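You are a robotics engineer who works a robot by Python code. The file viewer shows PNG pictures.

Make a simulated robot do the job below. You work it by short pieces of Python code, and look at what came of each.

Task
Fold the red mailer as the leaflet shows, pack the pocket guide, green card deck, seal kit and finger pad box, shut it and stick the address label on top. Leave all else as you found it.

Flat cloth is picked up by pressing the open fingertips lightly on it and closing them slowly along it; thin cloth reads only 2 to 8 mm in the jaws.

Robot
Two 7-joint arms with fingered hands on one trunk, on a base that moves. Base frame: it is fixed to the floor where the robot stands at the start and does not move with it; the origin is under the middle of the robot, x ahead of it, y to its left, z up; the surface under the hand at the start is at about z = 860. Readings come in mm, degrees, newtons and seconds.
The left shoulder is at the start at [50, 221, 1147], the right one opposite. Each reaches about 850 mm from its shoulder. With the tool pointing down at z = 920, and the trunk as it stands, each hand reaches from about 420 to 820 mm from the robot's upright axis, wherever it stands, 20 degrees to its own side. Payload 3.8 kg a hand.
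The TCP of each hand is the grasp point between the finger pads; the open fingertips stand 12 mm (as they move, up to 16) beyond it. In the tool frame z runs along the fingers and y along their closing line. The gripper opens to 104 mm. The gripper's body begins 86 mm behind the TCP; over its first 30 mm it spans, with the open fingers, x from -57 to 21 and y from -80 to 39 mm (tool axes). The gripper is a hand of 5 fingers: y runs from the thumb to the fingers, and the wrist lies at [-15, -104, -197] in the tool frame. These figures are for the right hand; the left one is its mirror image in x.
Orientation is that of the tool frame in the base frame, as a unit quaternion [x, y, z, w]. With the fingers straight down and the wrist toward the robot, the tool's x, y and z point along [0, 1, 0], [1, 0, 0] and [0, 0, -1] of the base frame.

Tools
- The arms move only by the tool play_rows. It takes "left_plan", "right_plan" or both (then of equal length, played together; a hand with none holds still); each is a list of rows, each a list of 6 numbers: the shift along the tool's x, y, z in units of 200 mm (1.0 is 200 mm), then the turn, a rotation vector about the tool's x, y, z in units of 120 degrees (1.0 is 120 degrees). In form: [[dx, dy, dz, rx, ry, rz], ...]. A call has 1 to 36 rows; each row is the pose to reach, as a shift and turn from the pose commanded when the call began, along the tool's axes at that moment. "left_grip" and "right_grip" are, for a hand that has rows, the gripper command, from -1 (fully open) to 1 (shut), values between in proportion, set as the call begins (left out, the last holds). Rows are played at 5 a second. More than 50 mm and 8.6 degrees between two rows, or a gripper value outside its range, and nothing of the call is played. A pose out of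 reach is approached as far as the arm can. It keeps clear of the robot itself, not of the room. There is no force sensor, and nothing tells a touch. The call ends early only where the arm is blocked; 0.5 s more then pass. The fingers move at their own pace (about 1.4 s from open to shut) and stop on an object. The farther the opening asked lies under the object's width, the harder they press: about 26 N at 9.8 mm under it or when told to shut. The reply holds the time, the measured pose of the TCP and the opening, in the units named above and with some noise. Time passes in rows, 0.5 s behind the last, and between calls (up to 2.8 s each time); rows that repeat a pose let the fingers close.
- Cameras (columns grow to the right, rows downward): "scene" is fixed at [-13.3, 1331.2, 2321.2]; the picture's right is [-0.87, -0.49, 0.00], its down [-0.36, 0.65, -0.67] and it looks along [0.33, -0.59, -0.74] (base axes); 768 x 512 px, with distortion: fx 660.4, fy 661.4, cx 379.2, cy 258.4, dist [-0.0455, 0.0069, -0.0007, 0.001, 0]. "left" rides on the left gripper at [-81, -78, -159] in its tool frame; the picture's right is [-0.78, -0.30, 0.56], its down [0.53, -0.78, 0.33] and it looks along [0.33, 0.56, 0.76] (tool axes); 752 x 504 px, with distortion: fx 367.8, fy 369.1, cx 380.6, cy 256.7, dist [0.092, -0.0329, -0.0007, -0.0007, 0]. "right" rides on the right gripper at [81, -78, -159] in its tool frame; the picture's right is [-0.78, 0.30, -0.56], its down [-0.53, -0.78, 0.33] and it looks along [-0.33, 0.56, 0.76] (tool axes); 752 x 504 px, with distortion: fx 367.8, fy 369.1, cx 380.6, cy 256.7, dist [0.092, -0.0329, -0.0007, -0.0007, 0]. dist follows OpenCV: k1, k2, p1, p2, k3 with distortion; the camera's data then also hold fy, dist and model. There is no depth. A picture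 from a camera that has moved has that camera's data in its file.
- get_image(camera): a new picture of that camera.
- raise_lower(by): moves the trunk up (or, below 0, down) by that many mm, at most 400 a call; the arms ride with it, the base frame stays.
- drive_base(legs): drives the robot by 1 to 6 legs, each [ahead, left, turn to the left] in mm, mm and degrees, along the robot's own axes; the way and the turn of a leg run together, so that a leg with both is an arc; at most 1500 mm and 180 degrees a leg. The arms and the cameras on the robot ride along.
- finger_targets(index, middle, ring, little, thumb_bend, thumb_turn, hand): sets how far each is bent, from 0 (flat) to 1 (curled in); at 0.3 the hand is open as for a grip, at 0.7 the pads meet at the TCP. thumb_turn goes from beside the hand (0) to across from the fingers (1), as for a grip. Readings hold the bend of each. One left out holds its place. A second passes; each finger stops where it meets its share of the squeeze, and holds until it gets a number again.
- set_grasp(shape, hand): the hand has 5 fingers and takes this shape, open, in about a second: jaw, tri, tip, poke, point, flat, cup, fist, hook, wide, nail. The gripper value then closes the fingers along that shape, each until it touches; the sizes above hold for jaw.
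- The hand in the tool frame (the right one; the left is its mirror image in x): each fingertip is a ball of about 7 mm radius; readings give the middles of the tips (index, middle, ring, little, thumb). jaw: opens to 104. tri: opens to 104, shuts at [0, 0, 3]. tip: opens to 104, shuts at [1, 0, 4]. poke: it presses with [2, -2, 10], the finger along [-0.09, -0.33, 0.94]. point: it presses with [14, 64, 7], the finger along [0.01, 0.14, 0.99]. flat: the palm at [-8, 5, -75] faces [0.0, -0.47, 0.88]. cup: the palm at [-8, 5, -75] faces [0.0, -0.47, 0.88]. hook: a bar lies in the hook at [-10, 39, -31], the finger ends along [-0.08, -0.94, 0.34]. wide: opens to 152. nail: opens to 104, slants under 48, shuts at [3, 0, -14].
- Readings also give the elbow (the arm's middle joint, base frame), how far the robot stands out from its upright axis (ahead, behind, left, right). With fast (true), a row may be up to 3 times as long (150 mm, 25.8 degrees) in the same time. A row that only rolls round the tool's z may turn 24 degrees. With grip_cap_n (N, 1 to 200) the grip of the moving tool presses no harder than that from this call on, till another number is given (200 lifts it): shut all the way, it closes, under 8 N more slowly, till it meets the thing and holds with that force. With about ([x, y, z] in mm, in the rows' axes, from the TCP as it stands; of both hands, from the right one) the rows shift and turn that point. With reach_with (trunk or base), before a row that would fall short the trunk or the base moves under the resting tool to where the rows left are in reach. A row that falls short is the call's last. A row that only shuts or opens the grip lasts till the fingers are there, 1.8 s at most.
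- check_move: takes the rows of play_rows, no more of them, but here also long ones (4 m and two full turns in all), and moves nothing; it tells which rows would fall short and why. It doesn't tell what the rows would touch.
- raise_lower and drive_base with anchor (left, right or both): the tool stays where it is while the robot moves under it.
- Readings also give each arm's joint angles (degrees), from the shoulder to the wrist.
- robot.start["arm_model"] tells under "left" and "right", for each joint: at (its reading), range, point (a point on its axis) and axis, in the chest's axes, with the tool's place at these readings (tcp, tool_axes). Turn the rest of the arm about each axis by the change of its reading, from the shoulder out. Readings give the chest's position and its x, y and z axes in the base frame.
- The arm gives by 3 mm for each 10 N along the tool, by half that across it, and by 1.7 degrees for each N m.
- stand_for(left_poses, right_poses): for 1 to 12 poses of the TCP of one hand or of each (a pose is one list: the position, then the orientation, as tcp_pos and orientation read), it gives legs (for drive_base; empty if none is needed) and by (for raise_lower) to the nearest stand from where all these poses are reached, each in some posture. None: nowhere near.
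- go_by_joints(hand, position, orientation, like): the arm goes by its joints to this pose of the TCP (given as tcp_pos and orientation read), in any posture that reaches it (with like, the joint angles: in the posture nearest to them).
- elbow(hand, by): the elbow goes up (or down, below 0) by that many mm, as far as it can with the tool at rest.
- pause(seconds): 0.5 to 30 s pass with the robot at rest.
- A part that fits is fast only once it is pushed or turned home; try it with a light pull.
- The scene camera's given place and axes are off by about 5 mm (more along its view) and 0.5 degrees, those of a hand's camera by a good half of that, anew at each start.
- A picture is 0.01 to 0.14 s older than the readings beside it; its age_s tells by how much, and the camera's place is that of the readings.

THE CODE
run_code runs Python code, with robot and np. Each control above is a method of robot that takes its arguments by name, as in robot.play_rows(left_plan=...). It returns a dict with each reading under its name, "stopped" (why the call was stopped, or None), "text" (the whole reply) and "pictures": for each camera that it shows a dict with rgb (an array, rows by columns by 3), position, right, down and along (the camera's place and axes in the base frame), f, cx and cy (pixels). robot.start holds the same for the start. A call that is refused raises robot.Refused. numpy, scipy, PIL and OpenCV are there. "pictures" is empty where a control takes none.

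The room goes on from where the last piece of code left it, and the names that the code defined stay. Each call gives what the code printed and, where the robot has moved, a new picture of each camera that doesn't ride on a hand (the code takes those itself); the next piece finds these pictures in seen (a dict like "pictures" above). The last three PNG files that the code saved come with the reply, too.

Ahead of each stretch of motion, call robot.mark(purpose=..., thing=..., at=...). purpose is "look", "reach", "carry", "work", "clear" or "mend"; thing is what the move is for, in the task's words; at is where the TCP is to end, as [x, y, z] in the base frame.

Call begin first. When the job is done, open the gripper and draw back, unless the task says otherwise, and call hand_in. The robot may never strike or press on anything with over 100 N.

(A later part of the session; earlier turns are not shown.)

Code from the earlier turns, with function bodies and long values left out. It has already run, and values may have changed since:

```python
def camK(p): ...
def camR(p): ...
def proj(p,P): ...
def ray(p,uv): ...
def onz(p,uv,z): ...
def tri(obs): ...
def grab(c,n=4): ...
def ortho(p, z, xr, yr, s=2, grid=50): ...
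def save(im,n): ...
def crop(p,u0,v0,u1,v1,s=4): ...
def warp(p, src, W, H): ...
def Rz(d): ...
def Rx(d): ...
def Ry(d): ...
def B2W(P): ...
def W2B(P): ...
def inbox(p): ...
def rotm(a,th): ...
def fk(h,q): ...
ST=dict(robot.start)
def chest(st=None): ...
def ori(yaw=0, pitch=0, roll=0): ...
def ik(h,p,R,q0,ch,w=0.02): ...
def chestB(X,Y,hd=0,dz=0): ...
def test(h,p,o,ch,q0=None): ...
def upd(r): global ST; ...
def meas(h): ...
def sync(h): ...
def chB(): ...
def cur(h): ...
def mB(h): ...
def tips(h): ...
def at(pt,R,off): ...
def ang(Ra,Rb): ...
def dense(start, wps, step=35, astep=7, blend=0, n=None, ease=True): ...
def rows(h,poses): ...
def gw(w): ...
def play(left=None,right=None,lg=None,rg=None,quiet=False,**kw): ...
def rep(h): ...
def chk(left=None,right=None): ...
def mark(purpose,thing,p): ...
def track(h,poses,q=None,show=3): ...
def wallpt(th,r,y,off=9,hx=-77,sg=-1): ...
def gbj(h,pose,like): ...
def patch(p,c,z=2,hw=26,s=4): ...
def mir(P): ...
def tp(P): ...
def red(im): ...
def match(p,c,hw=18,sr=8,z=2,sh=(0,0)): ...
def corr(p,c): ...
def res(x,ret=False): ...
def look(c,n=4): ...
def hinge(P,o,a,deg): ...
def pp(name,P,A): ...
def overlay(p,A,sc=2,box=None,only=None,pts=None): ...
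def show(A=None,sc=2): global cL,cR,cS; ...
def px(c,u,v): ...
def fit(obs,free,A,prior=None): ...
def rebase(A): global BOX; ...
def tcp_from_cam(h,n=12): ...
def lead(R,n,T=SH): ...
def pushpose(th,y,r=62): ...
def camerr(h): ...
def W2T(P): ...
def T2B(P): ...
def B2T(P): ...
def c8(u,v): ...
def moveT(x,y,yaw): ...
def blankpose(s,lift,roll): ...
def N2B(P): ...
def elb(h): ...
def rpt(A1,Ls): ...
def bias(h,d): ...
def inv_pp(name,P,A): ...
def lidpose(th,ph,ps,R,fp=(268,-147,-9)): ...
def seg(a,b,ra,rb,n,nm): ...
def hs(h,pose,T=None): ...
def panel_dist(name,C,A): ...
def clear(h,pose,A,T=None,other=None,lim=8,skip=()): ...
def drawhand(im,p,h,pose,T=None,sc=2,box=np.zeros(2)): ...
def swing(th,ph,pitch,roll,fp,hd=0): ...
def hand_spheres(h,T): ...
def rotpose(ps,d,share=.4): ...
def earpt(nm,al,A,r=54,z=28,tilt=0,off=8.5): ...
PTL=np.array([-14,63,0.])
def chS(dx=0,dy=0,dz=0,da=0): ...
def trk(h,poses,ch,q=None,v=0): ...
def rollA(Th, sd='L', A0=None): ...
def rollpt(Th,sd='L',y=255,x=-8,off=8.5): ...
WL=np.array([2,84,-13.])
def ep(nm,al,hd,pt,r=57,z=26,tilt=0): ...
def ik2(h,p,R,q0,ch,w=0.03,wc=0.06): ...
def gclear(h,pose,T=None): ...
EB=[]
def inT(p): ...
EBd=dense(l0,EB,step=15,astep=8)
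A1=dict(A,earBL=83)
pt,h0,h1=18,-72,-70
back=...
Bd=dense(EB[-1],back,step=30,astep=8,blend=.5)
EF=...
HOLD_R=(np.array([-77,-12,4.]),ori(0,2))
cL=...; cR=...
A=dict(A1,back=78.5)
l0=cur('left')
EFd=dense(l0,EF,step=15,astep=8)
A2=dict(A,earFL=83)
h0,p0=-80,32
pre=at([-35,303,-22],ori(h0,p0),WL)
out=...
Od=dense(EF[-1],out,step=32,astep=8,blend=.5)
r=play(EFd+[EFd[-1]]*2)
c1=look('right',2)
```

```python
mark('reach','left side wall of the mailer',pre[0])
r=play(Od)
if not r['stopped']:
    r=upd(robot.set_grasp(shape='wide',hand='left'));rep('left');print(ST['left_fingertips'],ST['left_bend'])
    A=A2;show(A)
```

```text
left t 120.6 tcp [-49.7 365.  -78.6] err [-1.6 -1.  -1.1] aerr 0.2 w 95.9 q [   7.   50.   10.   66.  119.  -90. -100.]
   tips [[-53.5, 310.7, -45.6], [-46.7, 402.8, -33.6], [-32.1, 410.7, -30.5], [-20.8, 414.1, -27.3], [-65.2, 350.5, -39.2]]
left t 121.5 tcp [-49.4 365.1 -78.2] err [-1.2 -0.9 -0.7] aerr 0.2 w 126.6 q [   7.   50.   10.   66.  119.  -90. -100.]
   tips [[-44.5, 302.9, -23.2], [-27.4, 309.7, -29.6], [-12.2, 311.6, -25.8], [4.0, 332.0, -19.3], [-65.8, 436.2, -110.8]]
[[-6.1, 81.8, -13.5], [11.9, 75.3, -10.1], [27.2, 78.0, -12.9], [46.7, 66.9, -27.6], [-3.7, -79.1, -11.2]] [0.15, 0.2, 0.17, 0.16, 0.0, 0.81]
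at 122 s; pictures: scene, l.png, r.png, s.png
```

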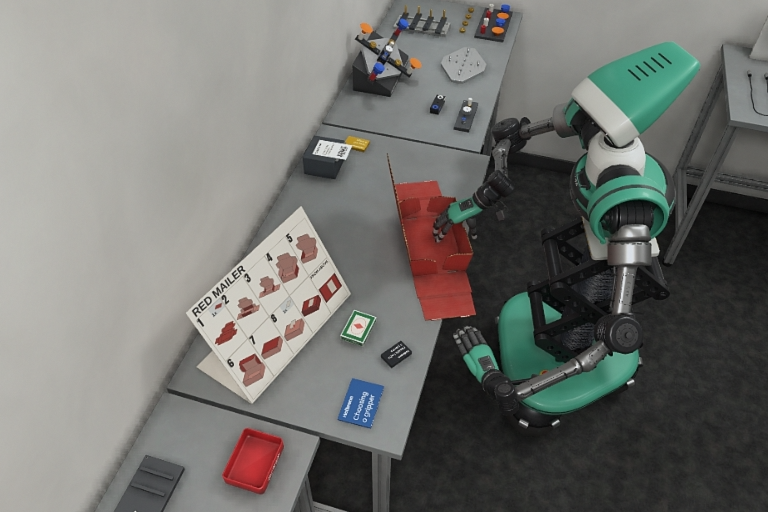

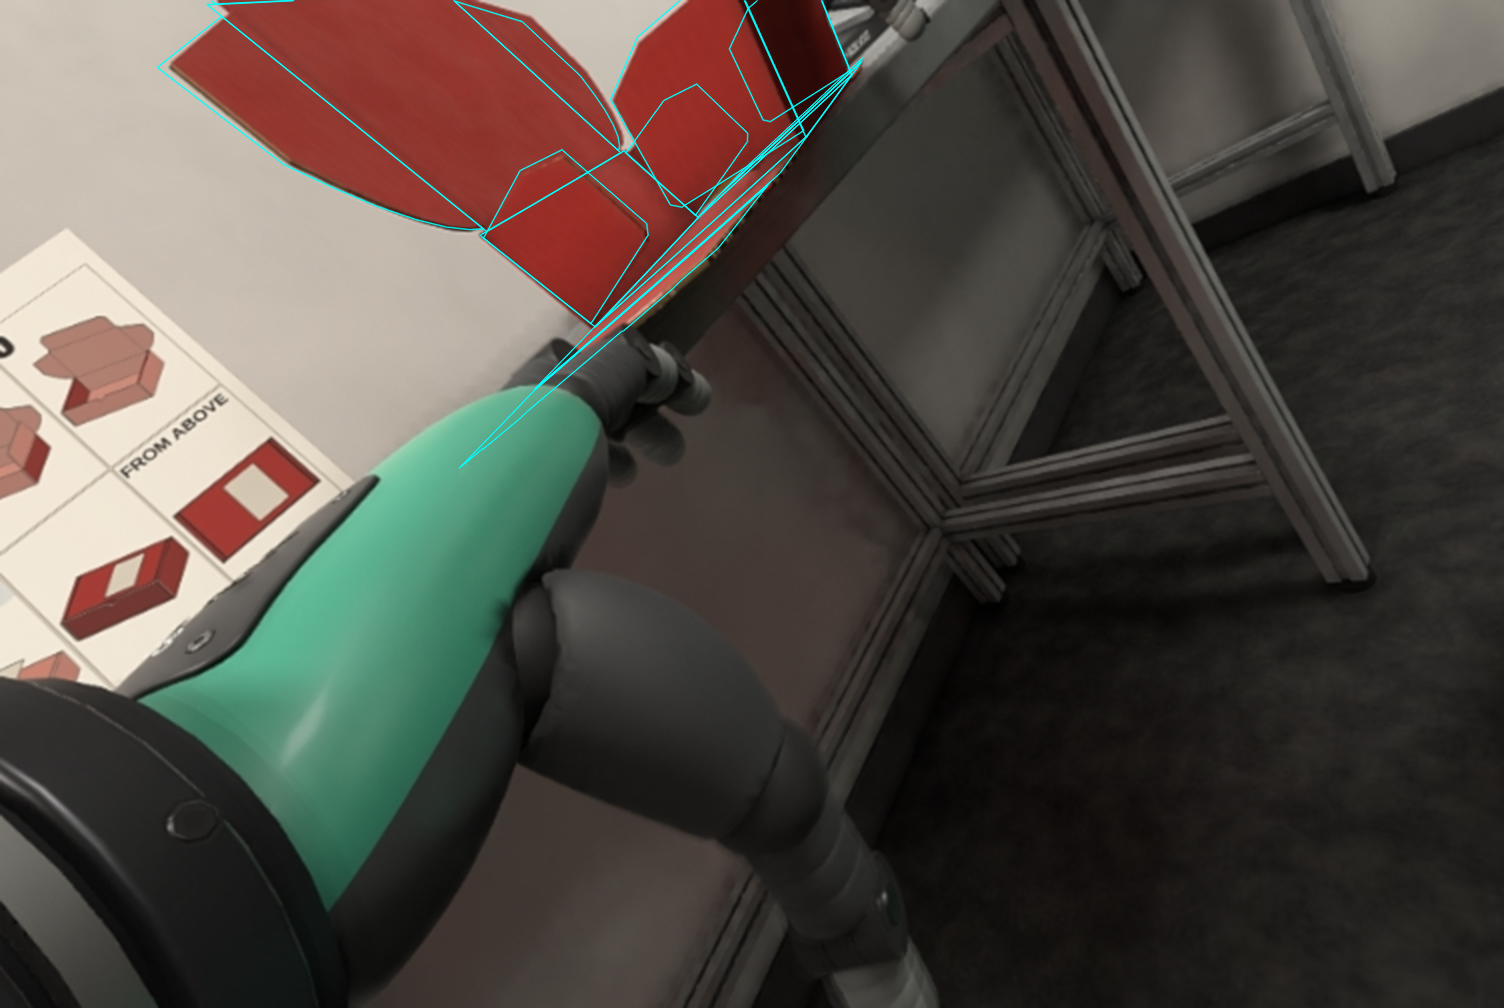

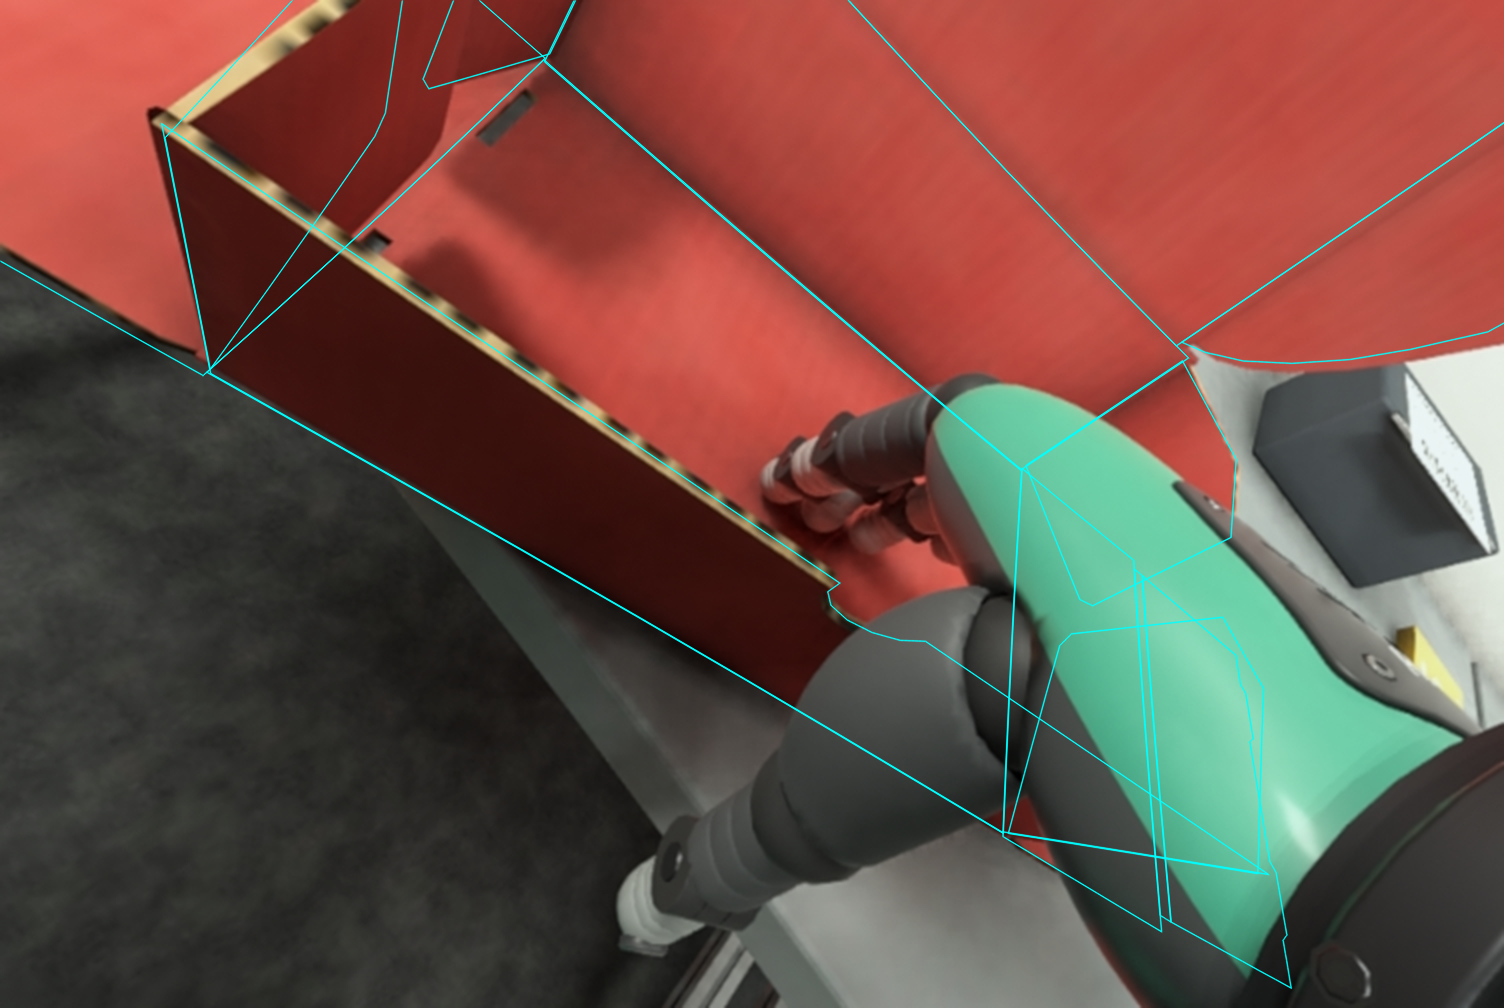

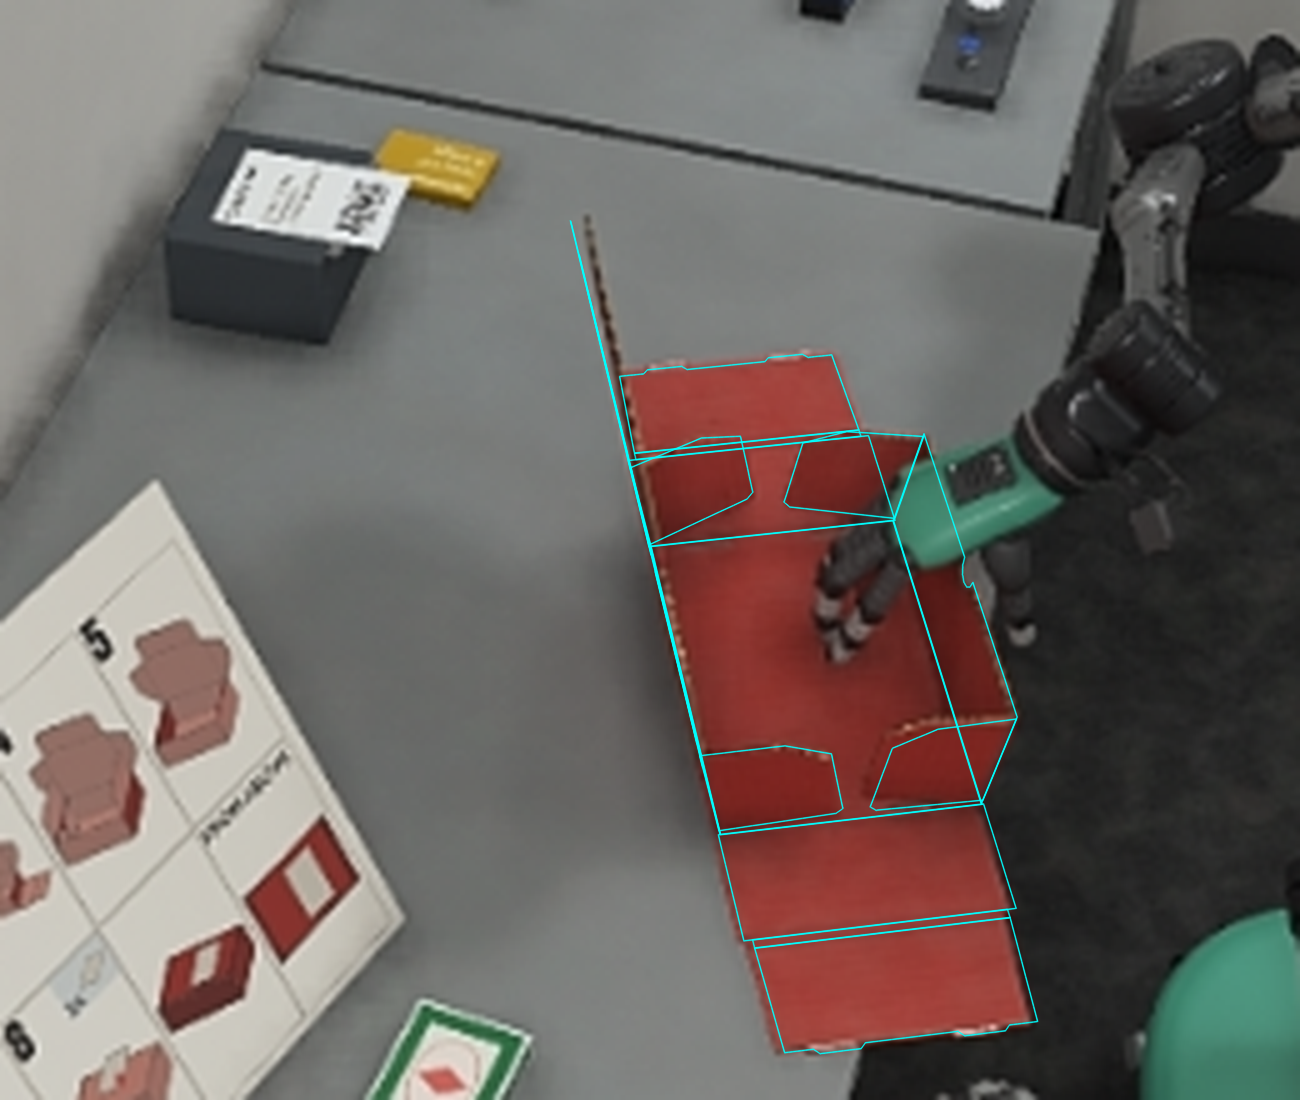

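```python
rep('right')
obs=[('s','innerL',(71,276.5),(778,1051)),('s','innerL',(-71,276.5),(1030,1021)),('s','innerR',(-71,-276.5),(834,352)),('r','base',(40.5,115),(506,118)),('r','front',(-77.5,118),(203,360)),('r','front',(-152,118),(158,118)),('r','earFL',[(-150,118),(-147,166)],(345,0)),('r','back',(151.5,-118),(1190,358)),('l','dustL',(273,176.5),(170,67)),('l','earBL',(147,166),(522,174)),('l','earBL',(134,190),(560,157))]
A=fit(obs,['dx','dy','yaw','front','back','earFL','earBL'],A);A=rebase(A)
WL=np.array([11,82,-13.])
TW=np.array([[-6,82,-13.5],[11,82,-13],[28,82,-16],[46,72,-31],[-3.7,-79,-11]])
def hp(T_): return ori(np.interp(T_,[0,60,150],[-80,-85,-89]),np.interp(T_,[0,30,90,185],[32,31,25,10]))
def rp(T_,y=254): return at(rollpt(T_,y=y,x=np.interp(T_,[0,45],[-22,-12]))[0],hp(T_),WL)
for T_ in range(0,200,15):
    B=rollA(T_);print(T_,rollpt(T_,y=254)[0].round(),rp(T_)[0].round(),clear('left',rp(T_),B,TW,other=hs('right',HOLD_R)),clear('right',HOLD_R,B,skip=('base','front')))
```

```text
right t 121.5 tcp [-73.4 -10.5  10.1] err [3.6 1.5 6.1] aerr 2.0 w 100.4 q [ 62.  22. -72. 116.  21. -91.  67.]
   tips [[-17.5, -5.2, 11.6], [-15.6, -21.9, 9.7], [-16.2, -38.5, 12.8], [-19.3, -54.2, 33.6], [-130.9, -10.5, 4.0]]
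{'dx': 1.1, 'dy': 0.0, 'yaw': -0.6, 'front': 78.4, 'back': 79.3, 'earFL': 91.1, 'earBL': 82.1} res [-0.2  0.2  0.1  0.4 -0.   0.6 -0.3 -0.3  5.5  1.7 -0.6 -0.8  0.   0.1  1.3 -6.1 -0.6 -1.7 -0.5 -0.1 -1.4]
BOX {'o': array([518.25,  78.35, 860.  ]), 'a': np.float64(37.726125704082094)}
0 [ -8. 254.  -7.] [-44. 314. -62.] {'indexM>innerL+': 1, 'indexT>innerL+': -7, 'indexT>innerL-': -1, 'middleM>innerL+': 2, 'middleT>innerL+': -7, 'middleT>innerL-': -1, 'ringM>innerL+': 4, 'ringT>innerL+': -5, 'ringT>innerL-': -4, 'littleT>innerL+': -6} {'indexT>table': -4, 'middleT>table': -6, 'ringT>table': -3}
15 [ -8. 253.  23.] [-39. 313. -31.] {'indexP>innerL+': 5, 'indexM>innerL+': -3, 'indexT>innerL-': -8, 'middleM>innerL+': -2, 'middleT>innerL-': -8, 'ringM>innerL+': -1, 'ringT>innerL+': -8, 'ringT>innerL-': -2, 'littleT>innerL+': 2, 'littleT>innerL-': -4} {'indexT>table': -4, 'middleT>table': -6, 'ringT>table': -3}
30 [ -8. 245.  52.] [-35. 306.  -2.] {'indexP>innerL+': 4, 'indexM>innerL+': -8, 'indexT>innerL-': -6, 'middleP>innerL+': 8, 'middleM>innerL+': -7, 'middleT>innerL-': -6, 'ringM>innerL+': -5, 'ringT>innerL-': -6, 'littleT>innerL-': 1} {'indexT>table': -4, 'middleT>table': -6, 'ringT>table': -3}
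45 [ -8. 230.  78.] [-30. 294.  26.] {'indexP>innerL-': 7, 'indexM>innerL-': -5, 'indexT>innerL-': -4, 'middleM>innerL-': -6, 'middleT>innerL-': -3, 'ringM>innerL-': -3, 'ringT>innerL-': -3, 'littleT>innerL-': 6} {'indexT>table': -4, 'middleT>table': -6, 'ringT>table': -3}
60 [ -8. 210. 101.] [-29. 275.  51.] {'indexM>innerL-': 1, 'indexT>innerL-': -2, 'middleM>innerL-': 0, 'middleT>innerL-': -1, 'ringM>innerL-': 2, 'ringT>innerL-': 0} {'indexT>table': -4, 'middleT>table': -6, 'ringT>table': -3}
75 [ -8. 186. 118.] [-28. 252.  70.] {'indexM>innerL-': 6, 'indexT>innerL-': -2, 'middleM>innerL-': 5, 'middleT>innerL-': -1, 'ringM>innerL-': 7, 'ringT>innerL-': 1} {'indexT>table': -4, 'middleT>table': -6, 'ringT>table': -3}
90 [ -8. 158. 130.] [-27. 226.  83.] {'indexT>innerL-': -2, 'middleT>innerL-': -1, 'ringT>innerL-': 1} {'indexT>table': -4, 'middleT>table': -6, 'ringT>table': -3}
105 [ -8. 129. 135.] [-27. 199.  91.] {'indexT>innerL-': -2, 'middleT>innerL-': -1, 'ringT>innerL-': 2} {'indexT>table': -4, 'middleT>table': -6, 'ringT>table': -3}
120 [ -8.  99. 133.] [-26. 171.  92.] {'indexT>innerL-': -1, 'middleT>innerL-': -1, 'ringT>innerL-': 2} {'indexT>table': -4, 'middleT>table': -6, 'ringT>table': -3}
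135 [ -8.  86. 126.] [-25. 160.  89.] {'indexT>innerL-': -1, 'middleT>innerL-': -1, 'ringT>innerL-': 2} {'indexT>table': -4, 'middleT>table': -6, 'ringT>table': -3}
150 [ -8.  76. 116.] [-24. 151.  82.] {'indexT>innerL-': -1, 'middleT>innerL-': -1, 'ringT>innerL-': 2} {'indexT>table': -4, 'middleT>table': -6, 'ringT>table': -3}
165 [ -8.  68. 105.] [-24. 145.  73.] {'indexT>innerL-': -1, 'middleT>innerL-': -1, 'ringT>innerL-': 2} {'indexT>table': -4, 'middleT>table': -6, 'ringT>table': -3}
180 [-8. 64. 91.] [-24. 142.  63.] {'indexT>innerL-': -1, 'middleT>innerL-': -1, 'ringT>innerL-': 2} {'indexT>table': -4, 'middleT>table': -6, 'ringT>table': -3}
195 [-8. 63. 77.] [-24. 141.  50.] {'indexT>innerL-': 0, 'middleT>innerL-': -1, 'ringT>innerL-': 2} {'indexT>table': -4, 'middleT>table': -6, 'ringT>table': -3}
at 122 s; pictures: none, as the robot has not moved
```

```python
l0=cur('left')
W=[at([-28,280,-32],ori(-80,32),WL),at([-24,257,-30],ori(-80,32),WL),at([-24,255,-10],ori(-80,32),WL)]+[rp(T_) for T_ in (15,30,45,60,75,90,105,120,135)]
Ld=dense(l0,W,step=22,astep=6,blend=.3)
for a in Ld[:5]: print(a[0].round(),clear('left',a,A,TW))
print(len(Ld));chk(Ld)
mark('work','left side wall of the mailer',W[-1][0])
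r=play(Ld);rep('right');show(rollA(135))
```

```text
[-52. 355. -81.] {}
[-49. 335. -86.] {'indexM>innerL-': 7, 'middleM>innerL-': 7}
[-46. 317. -81.] {'indexP>innerL+': -4, 'indexM>innerL-': -6, 'middleP>innerL+': -3, 'middleM>innerL-': -8, 'ringP>innerL+': 5, 'ringM>innerL+': -3, 'ringM>innerL-': -4, 'ringT>innerL-': 6, 'littleT>innerL-': 6}
[-45. 315. -60.] {'indexM>innerL+': 3, 'indexT>innerL+': -5, 'indexT>innerL-': -4, 'middleM>innerL+': 4, 'middleT>innerL+': -5, 'middleT>innerL-': -3, 'ringM>innerL+': 7, 'ringT>innerL+': -2, 'ringT>innerL-': -6, 'littleT>innerL+': -4}
[-41. 314. -39.] {'indexT>innerL+': 7, 'middleT>innerL+': 7}
16
every row is in reach
left fingertips at the last pose, as now bent (base frame): [[441.0, 128.0, 989.0], [456.0, 138.0, 987.0], [468.0, 150.0, 991.0], [473.0, 170.0, 1006.0], [344.0, 252.0, 936.0]]
left t 125.5 tcp [-26.  161.4  88.6] err [-0.9  1.3  0.1] aerr 0.5 w 151.9 q [ 34.  54. -13. 101. 106. -80. -55.]
   tips [[-28.9, 87.8, 128.6], [-12.9, 87.3, 126.8], [4.6, 88.4, 130.7], [20.8, 102.0, 145.8], [-28.5, 246.0, 76.8]]
right t 125.5 tcp [-74.9 -11.1   9.7] err [3.1 1.7 5.7] aerr 2.0 w 100.0 q [ 61.  22. -72. 115.  21. -91.  67.]
   tips [[-19.0, -5.2, 11.2], [-16.9, -21.9, 9.3], [-17.4, -38.5, 12.4], [-20.3, -54.2, 33.2], [-132.4, -11.5, 3.6]]
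at 126 s; pictures: scene, l.png, r.png, s.png
```

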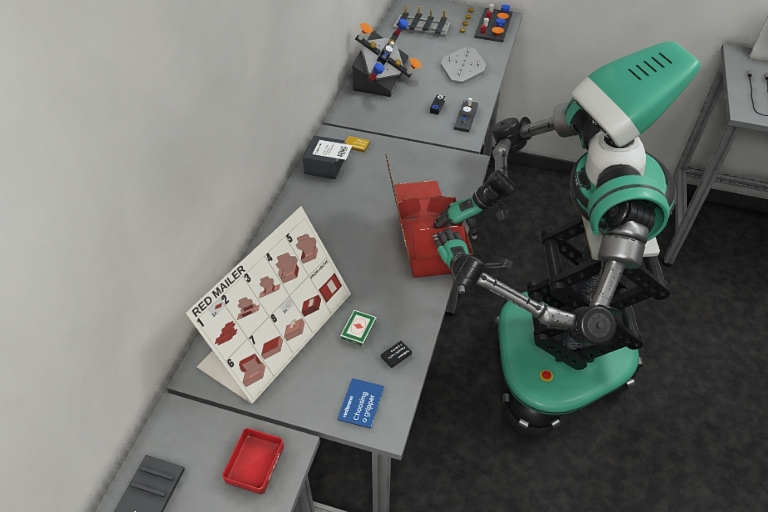

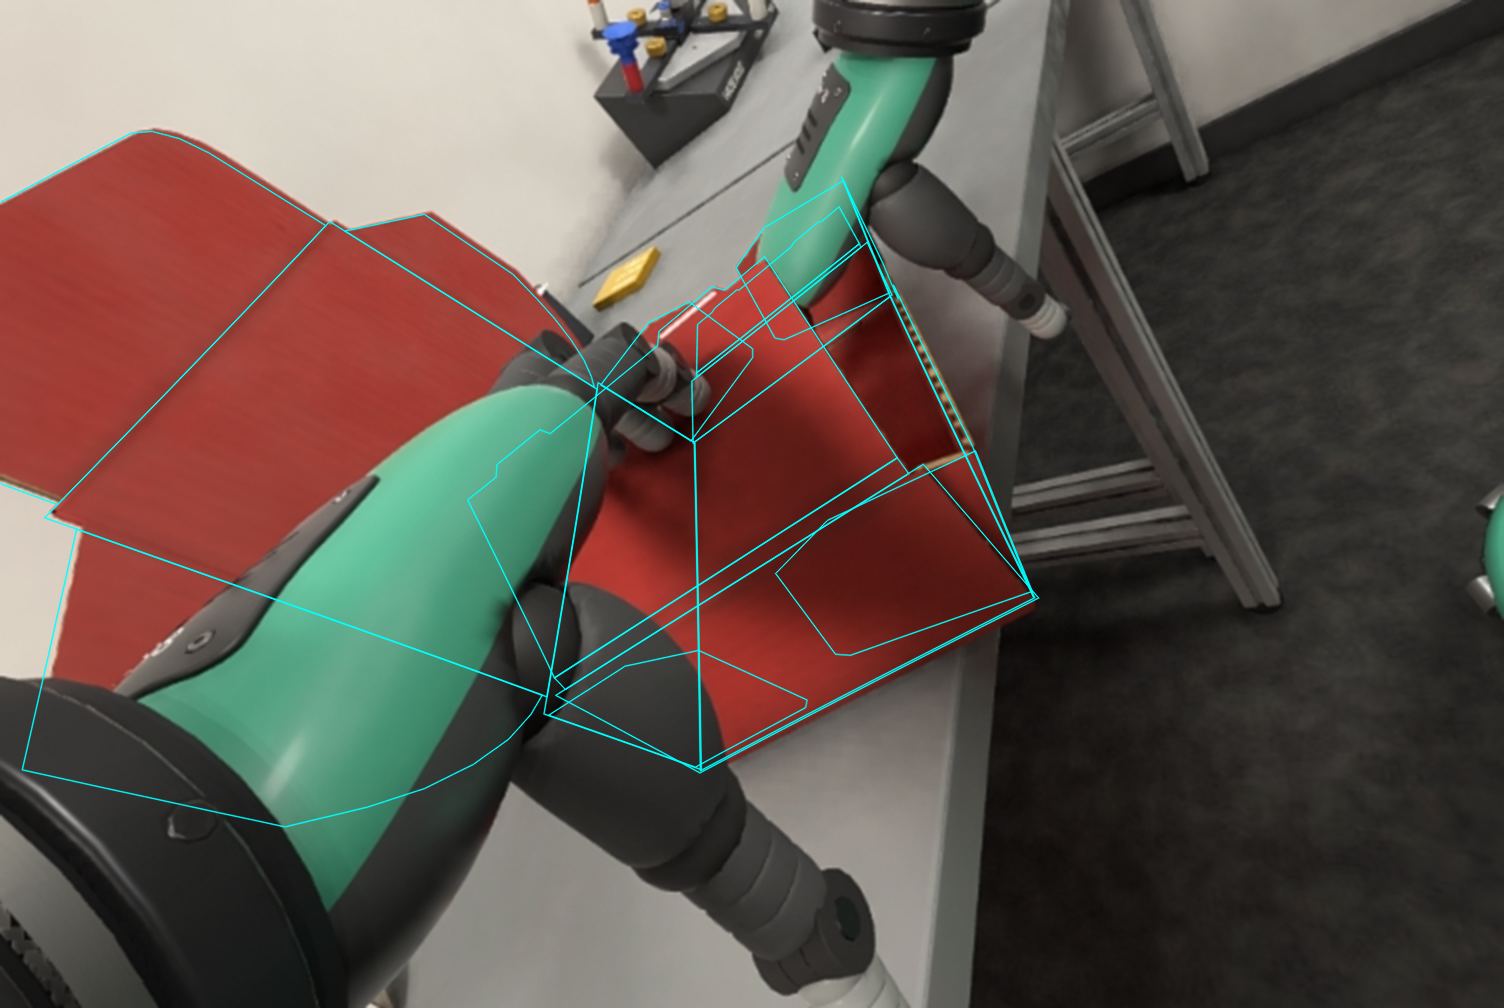

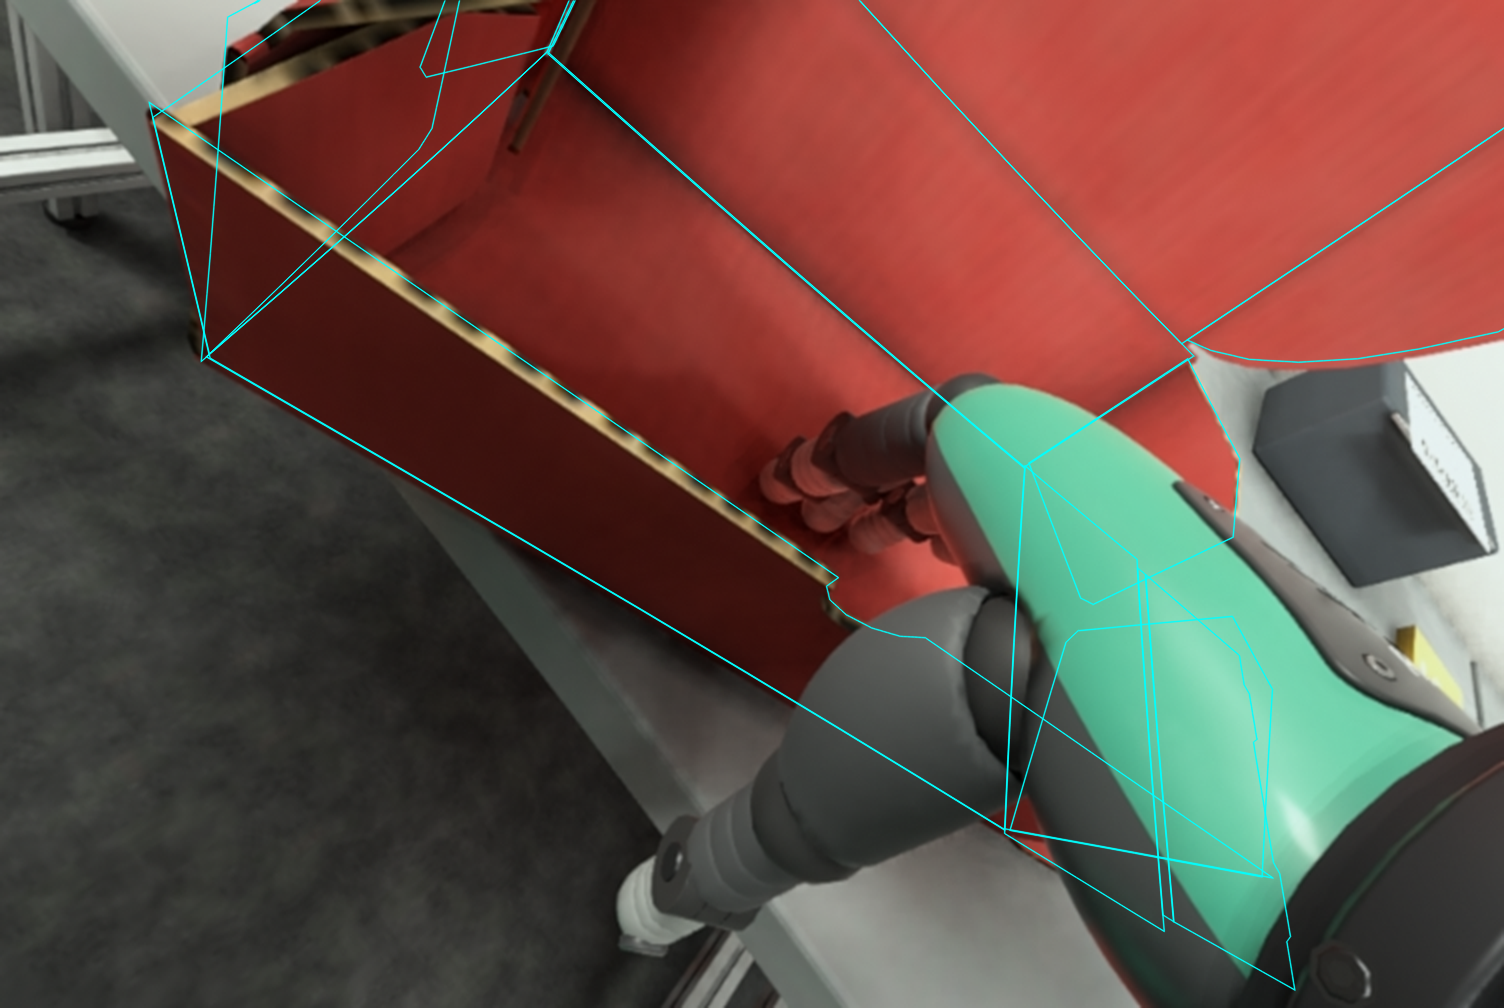

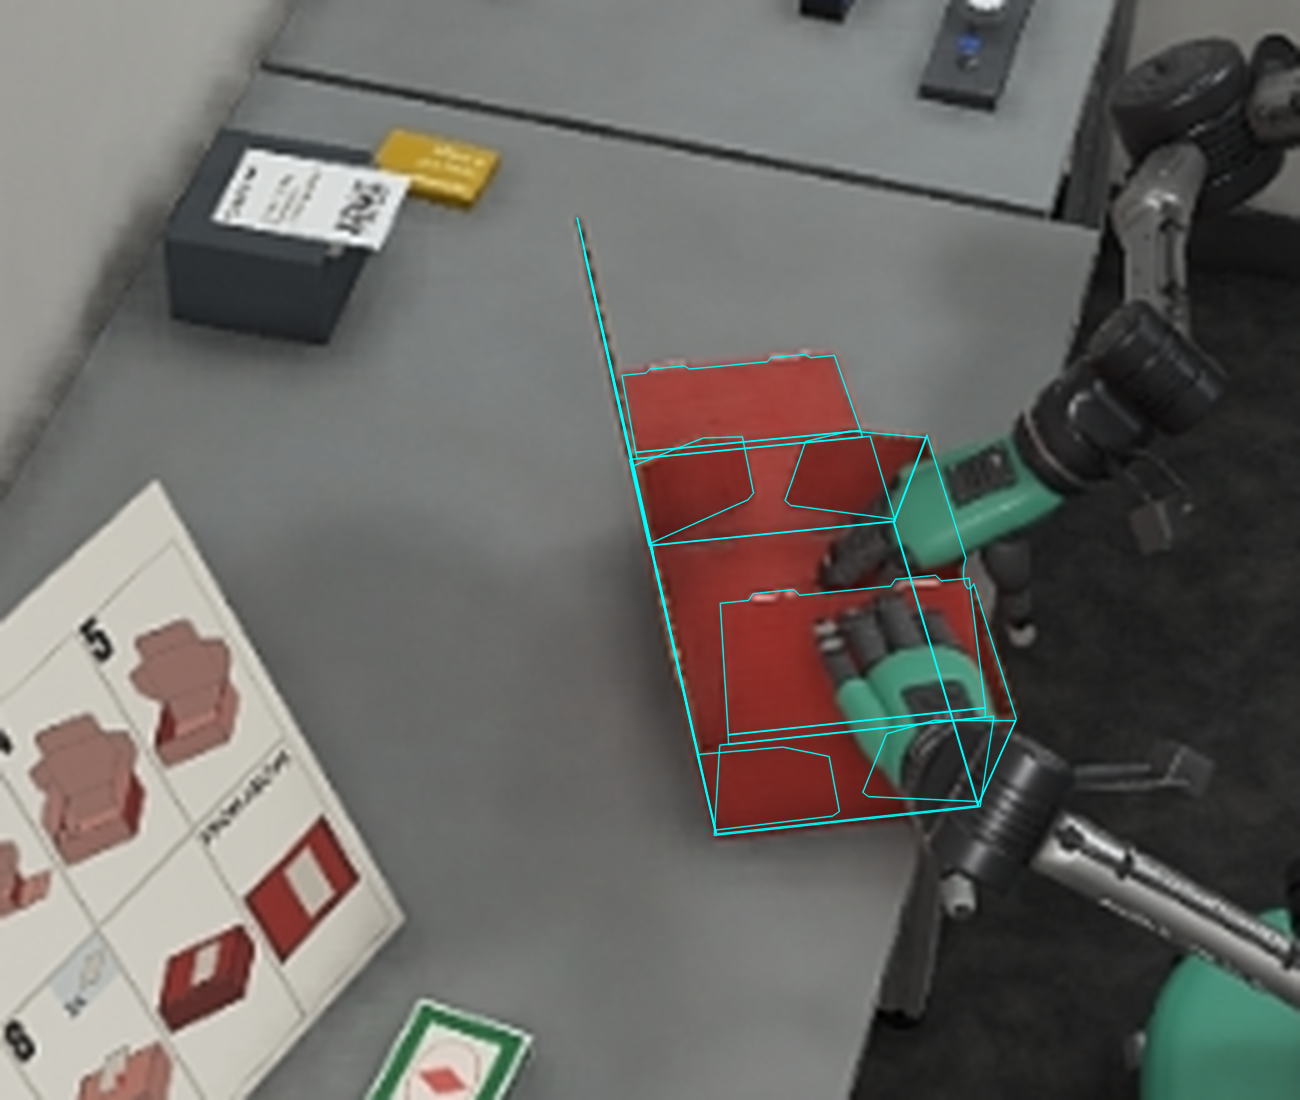

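```python
B=rollA(135)
obs=[('r','earFL',(-84,190),(490,187)),('r','earBL',(82,188),(515,152)),('r','front',(-152,118),(158,120)),('r','back',(151.5,-118),(1190,360))]
B=fit(obs,['earFL','earBL','front','back'],B)
save(crop(cR,40,0,340,200,5),'c');save(crop(cL,380,130,560,330,6),'c2');save(overlay(cR,B,2),'r')
```

```text
{'earFL': 104.2, 'earBL': 102.7, 'front': 78.9, 'back': 80.7} res [ -0.2   0.1  -0.    0.1  -2.5 -10.8   2.2  -1. ]
at 126 s; pictures: c.png, c2.png, r.png
```

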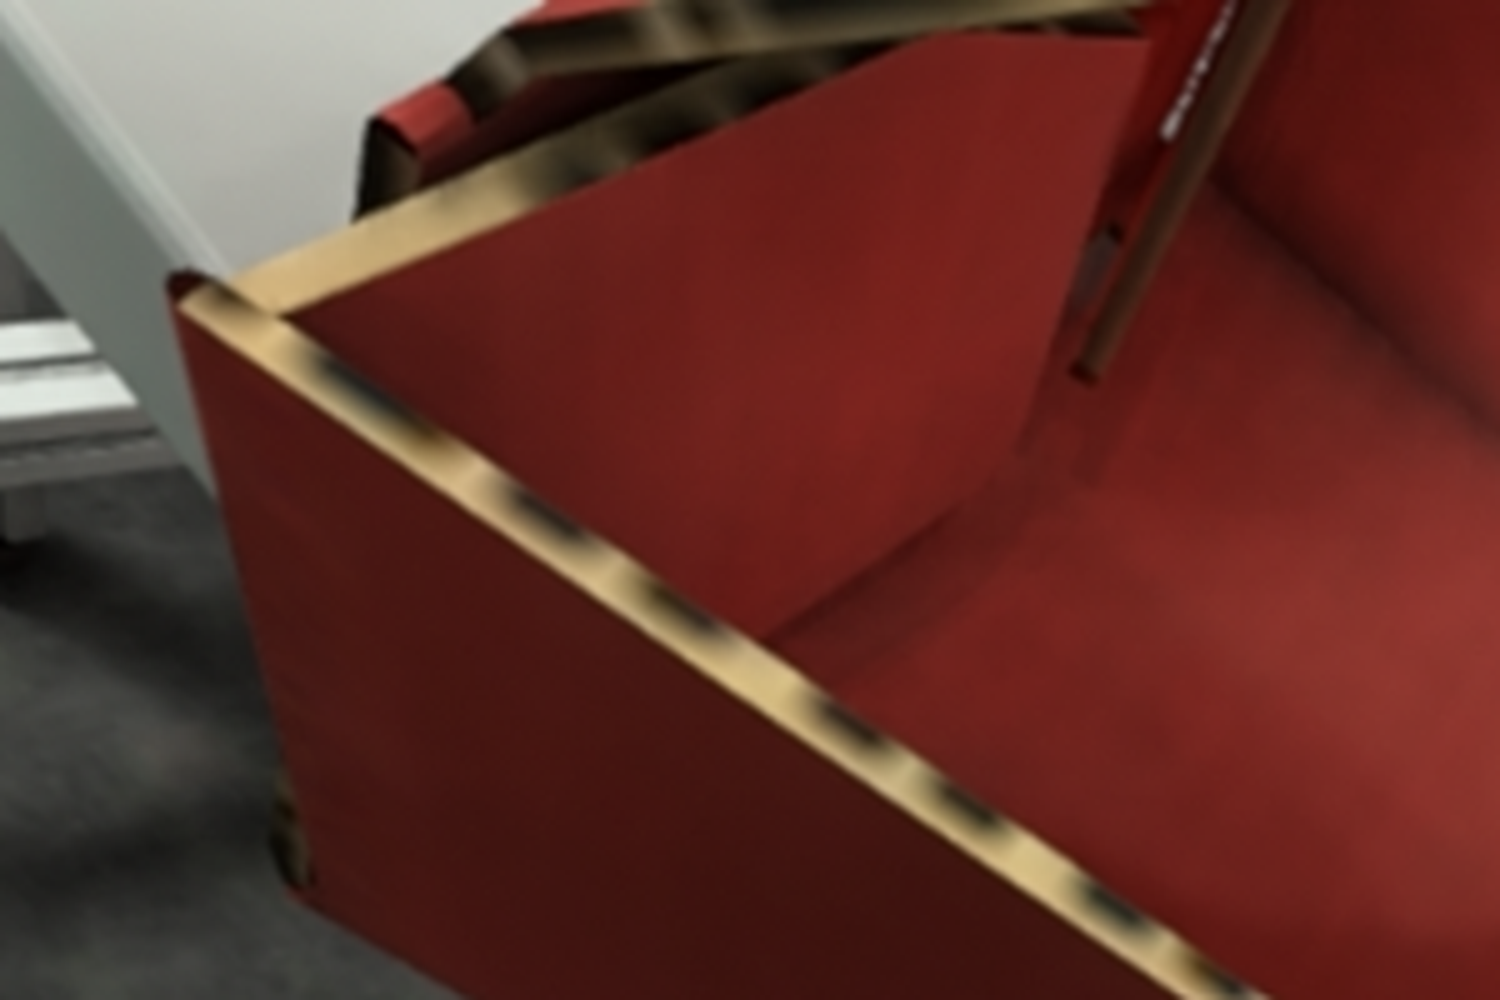

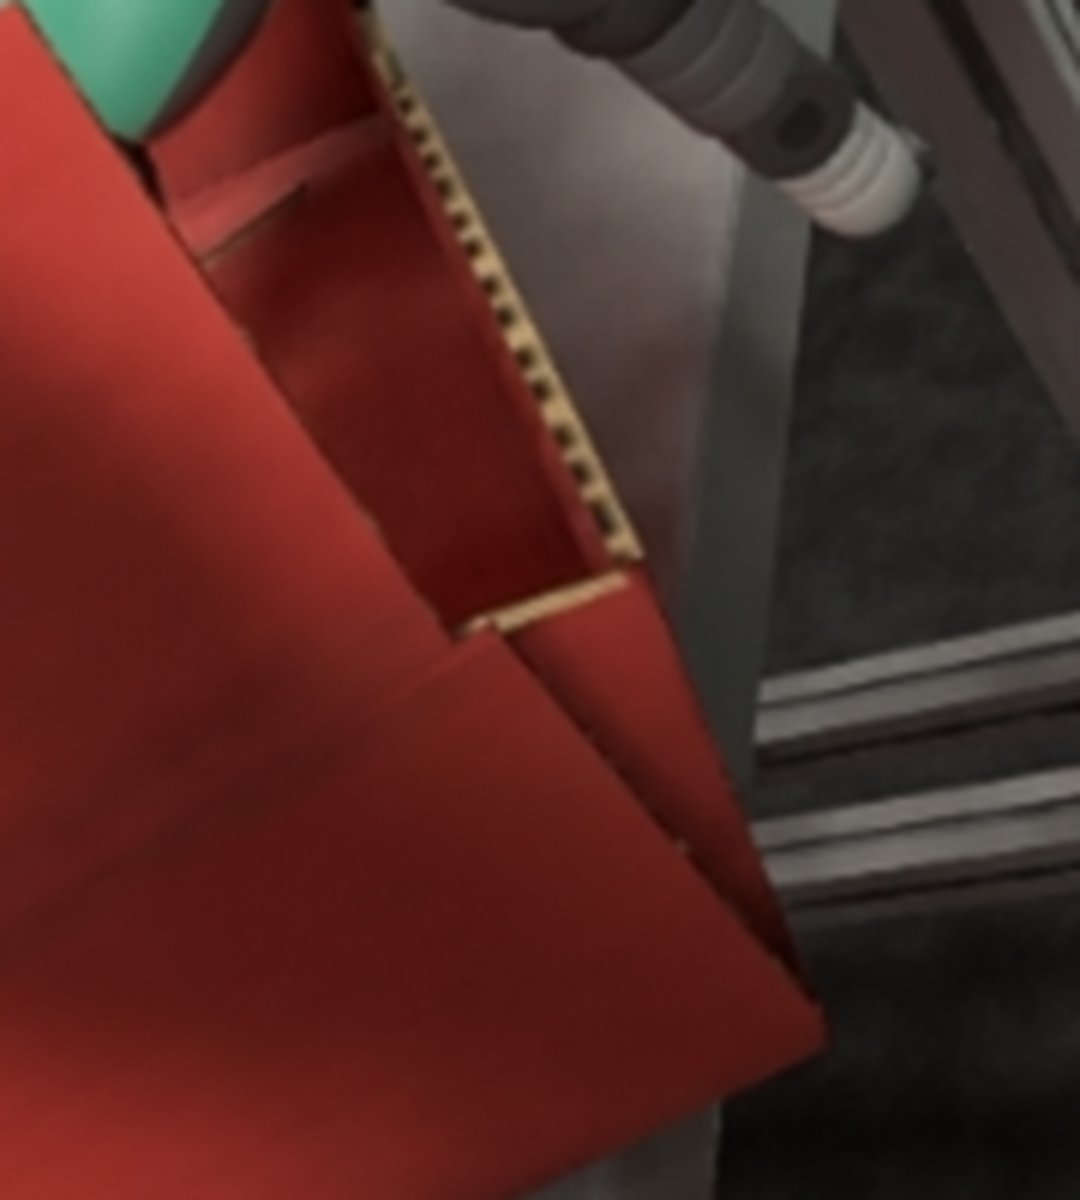

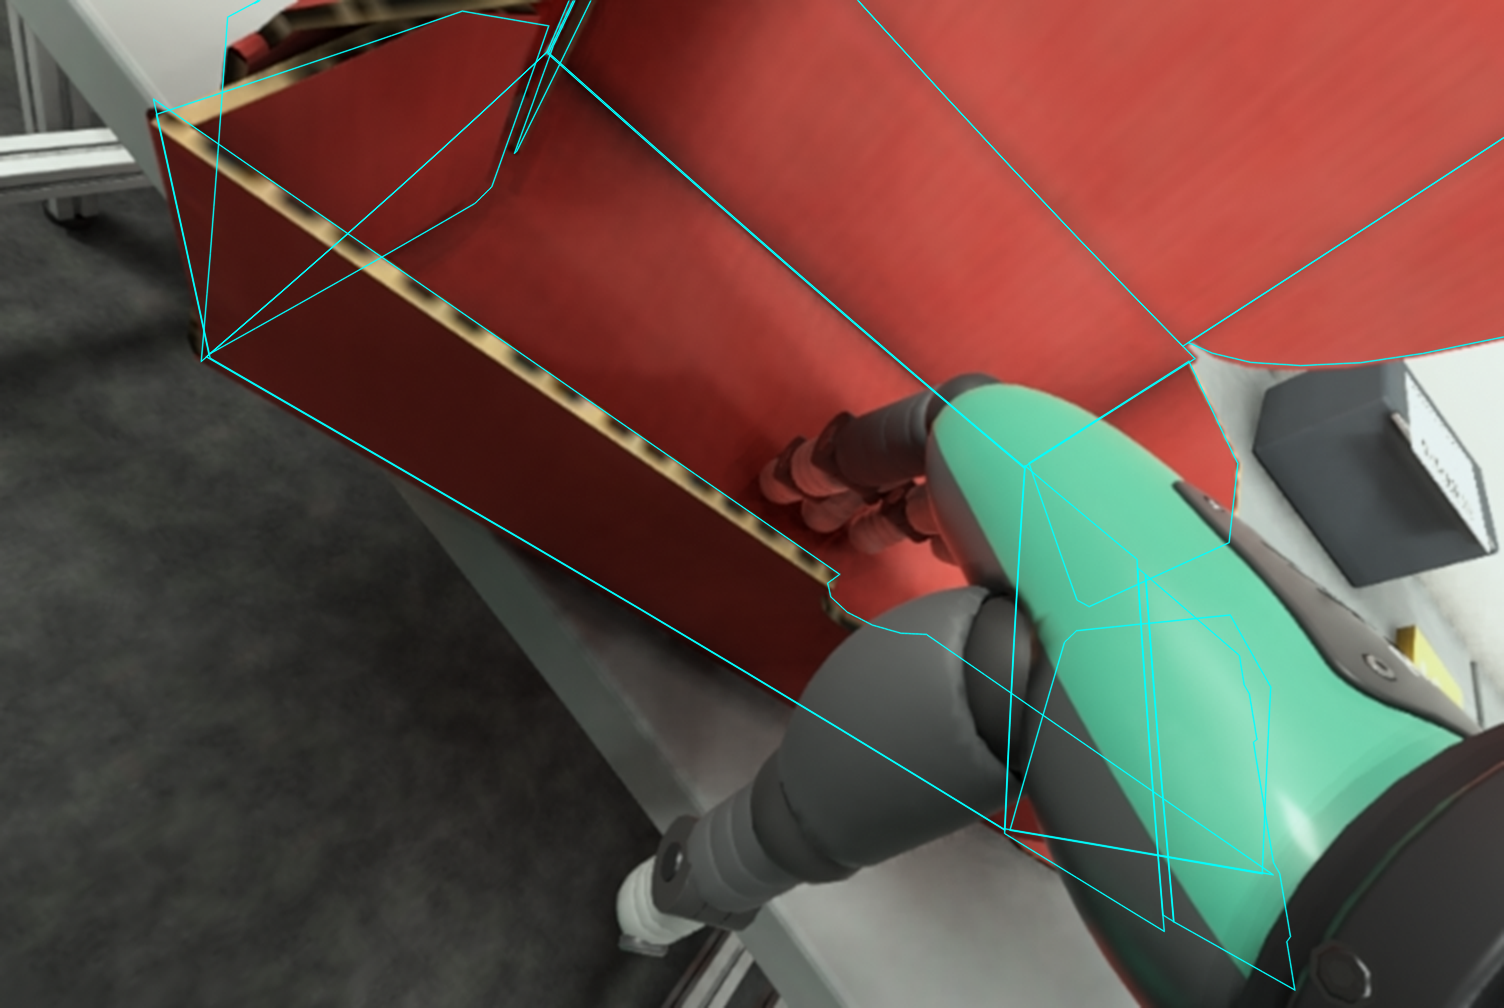

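```python
A=dict(A,front=79,back=80.5)
W=[(rp(T_)[0]+[0,np.interp(T_,[135,182],[1.5,5]),0],rp(T_)[1]) for T_ in (147,159,171,182)]
Ld=dense(cur('left'),W,step=12,astep=6)
mark('work','left inner wall of the mailer',W[-1][0])
r=play(Ld);print(ST['left_fingertips']);show(rollA(182))
```

```text
left t 126.8 tcp [-25.9 145.2  63.4] err [-1.6 -1.3  1.8] aerr 0.8 w 152.0 q [ 38.  52. -20. 102.  99. -80. -52.]
   tips [[-29.7, 67.2, 94.0], [-13.2, 63.3, 94.2], [3.8, 67.3, 96.3], [20.2, 77.7, 115.2], [-27.6, 230.6, 62.1]]
[[-5.4, 82.3, -15.0], [11.0, 86.5, -14.3], [28.1, 83.4, -17.0], [44.8, 77.2, -37.4], [0.2, -84.1, -15.3]]
at 127 s; pictures: scene, l.png, r.png, s.png
```

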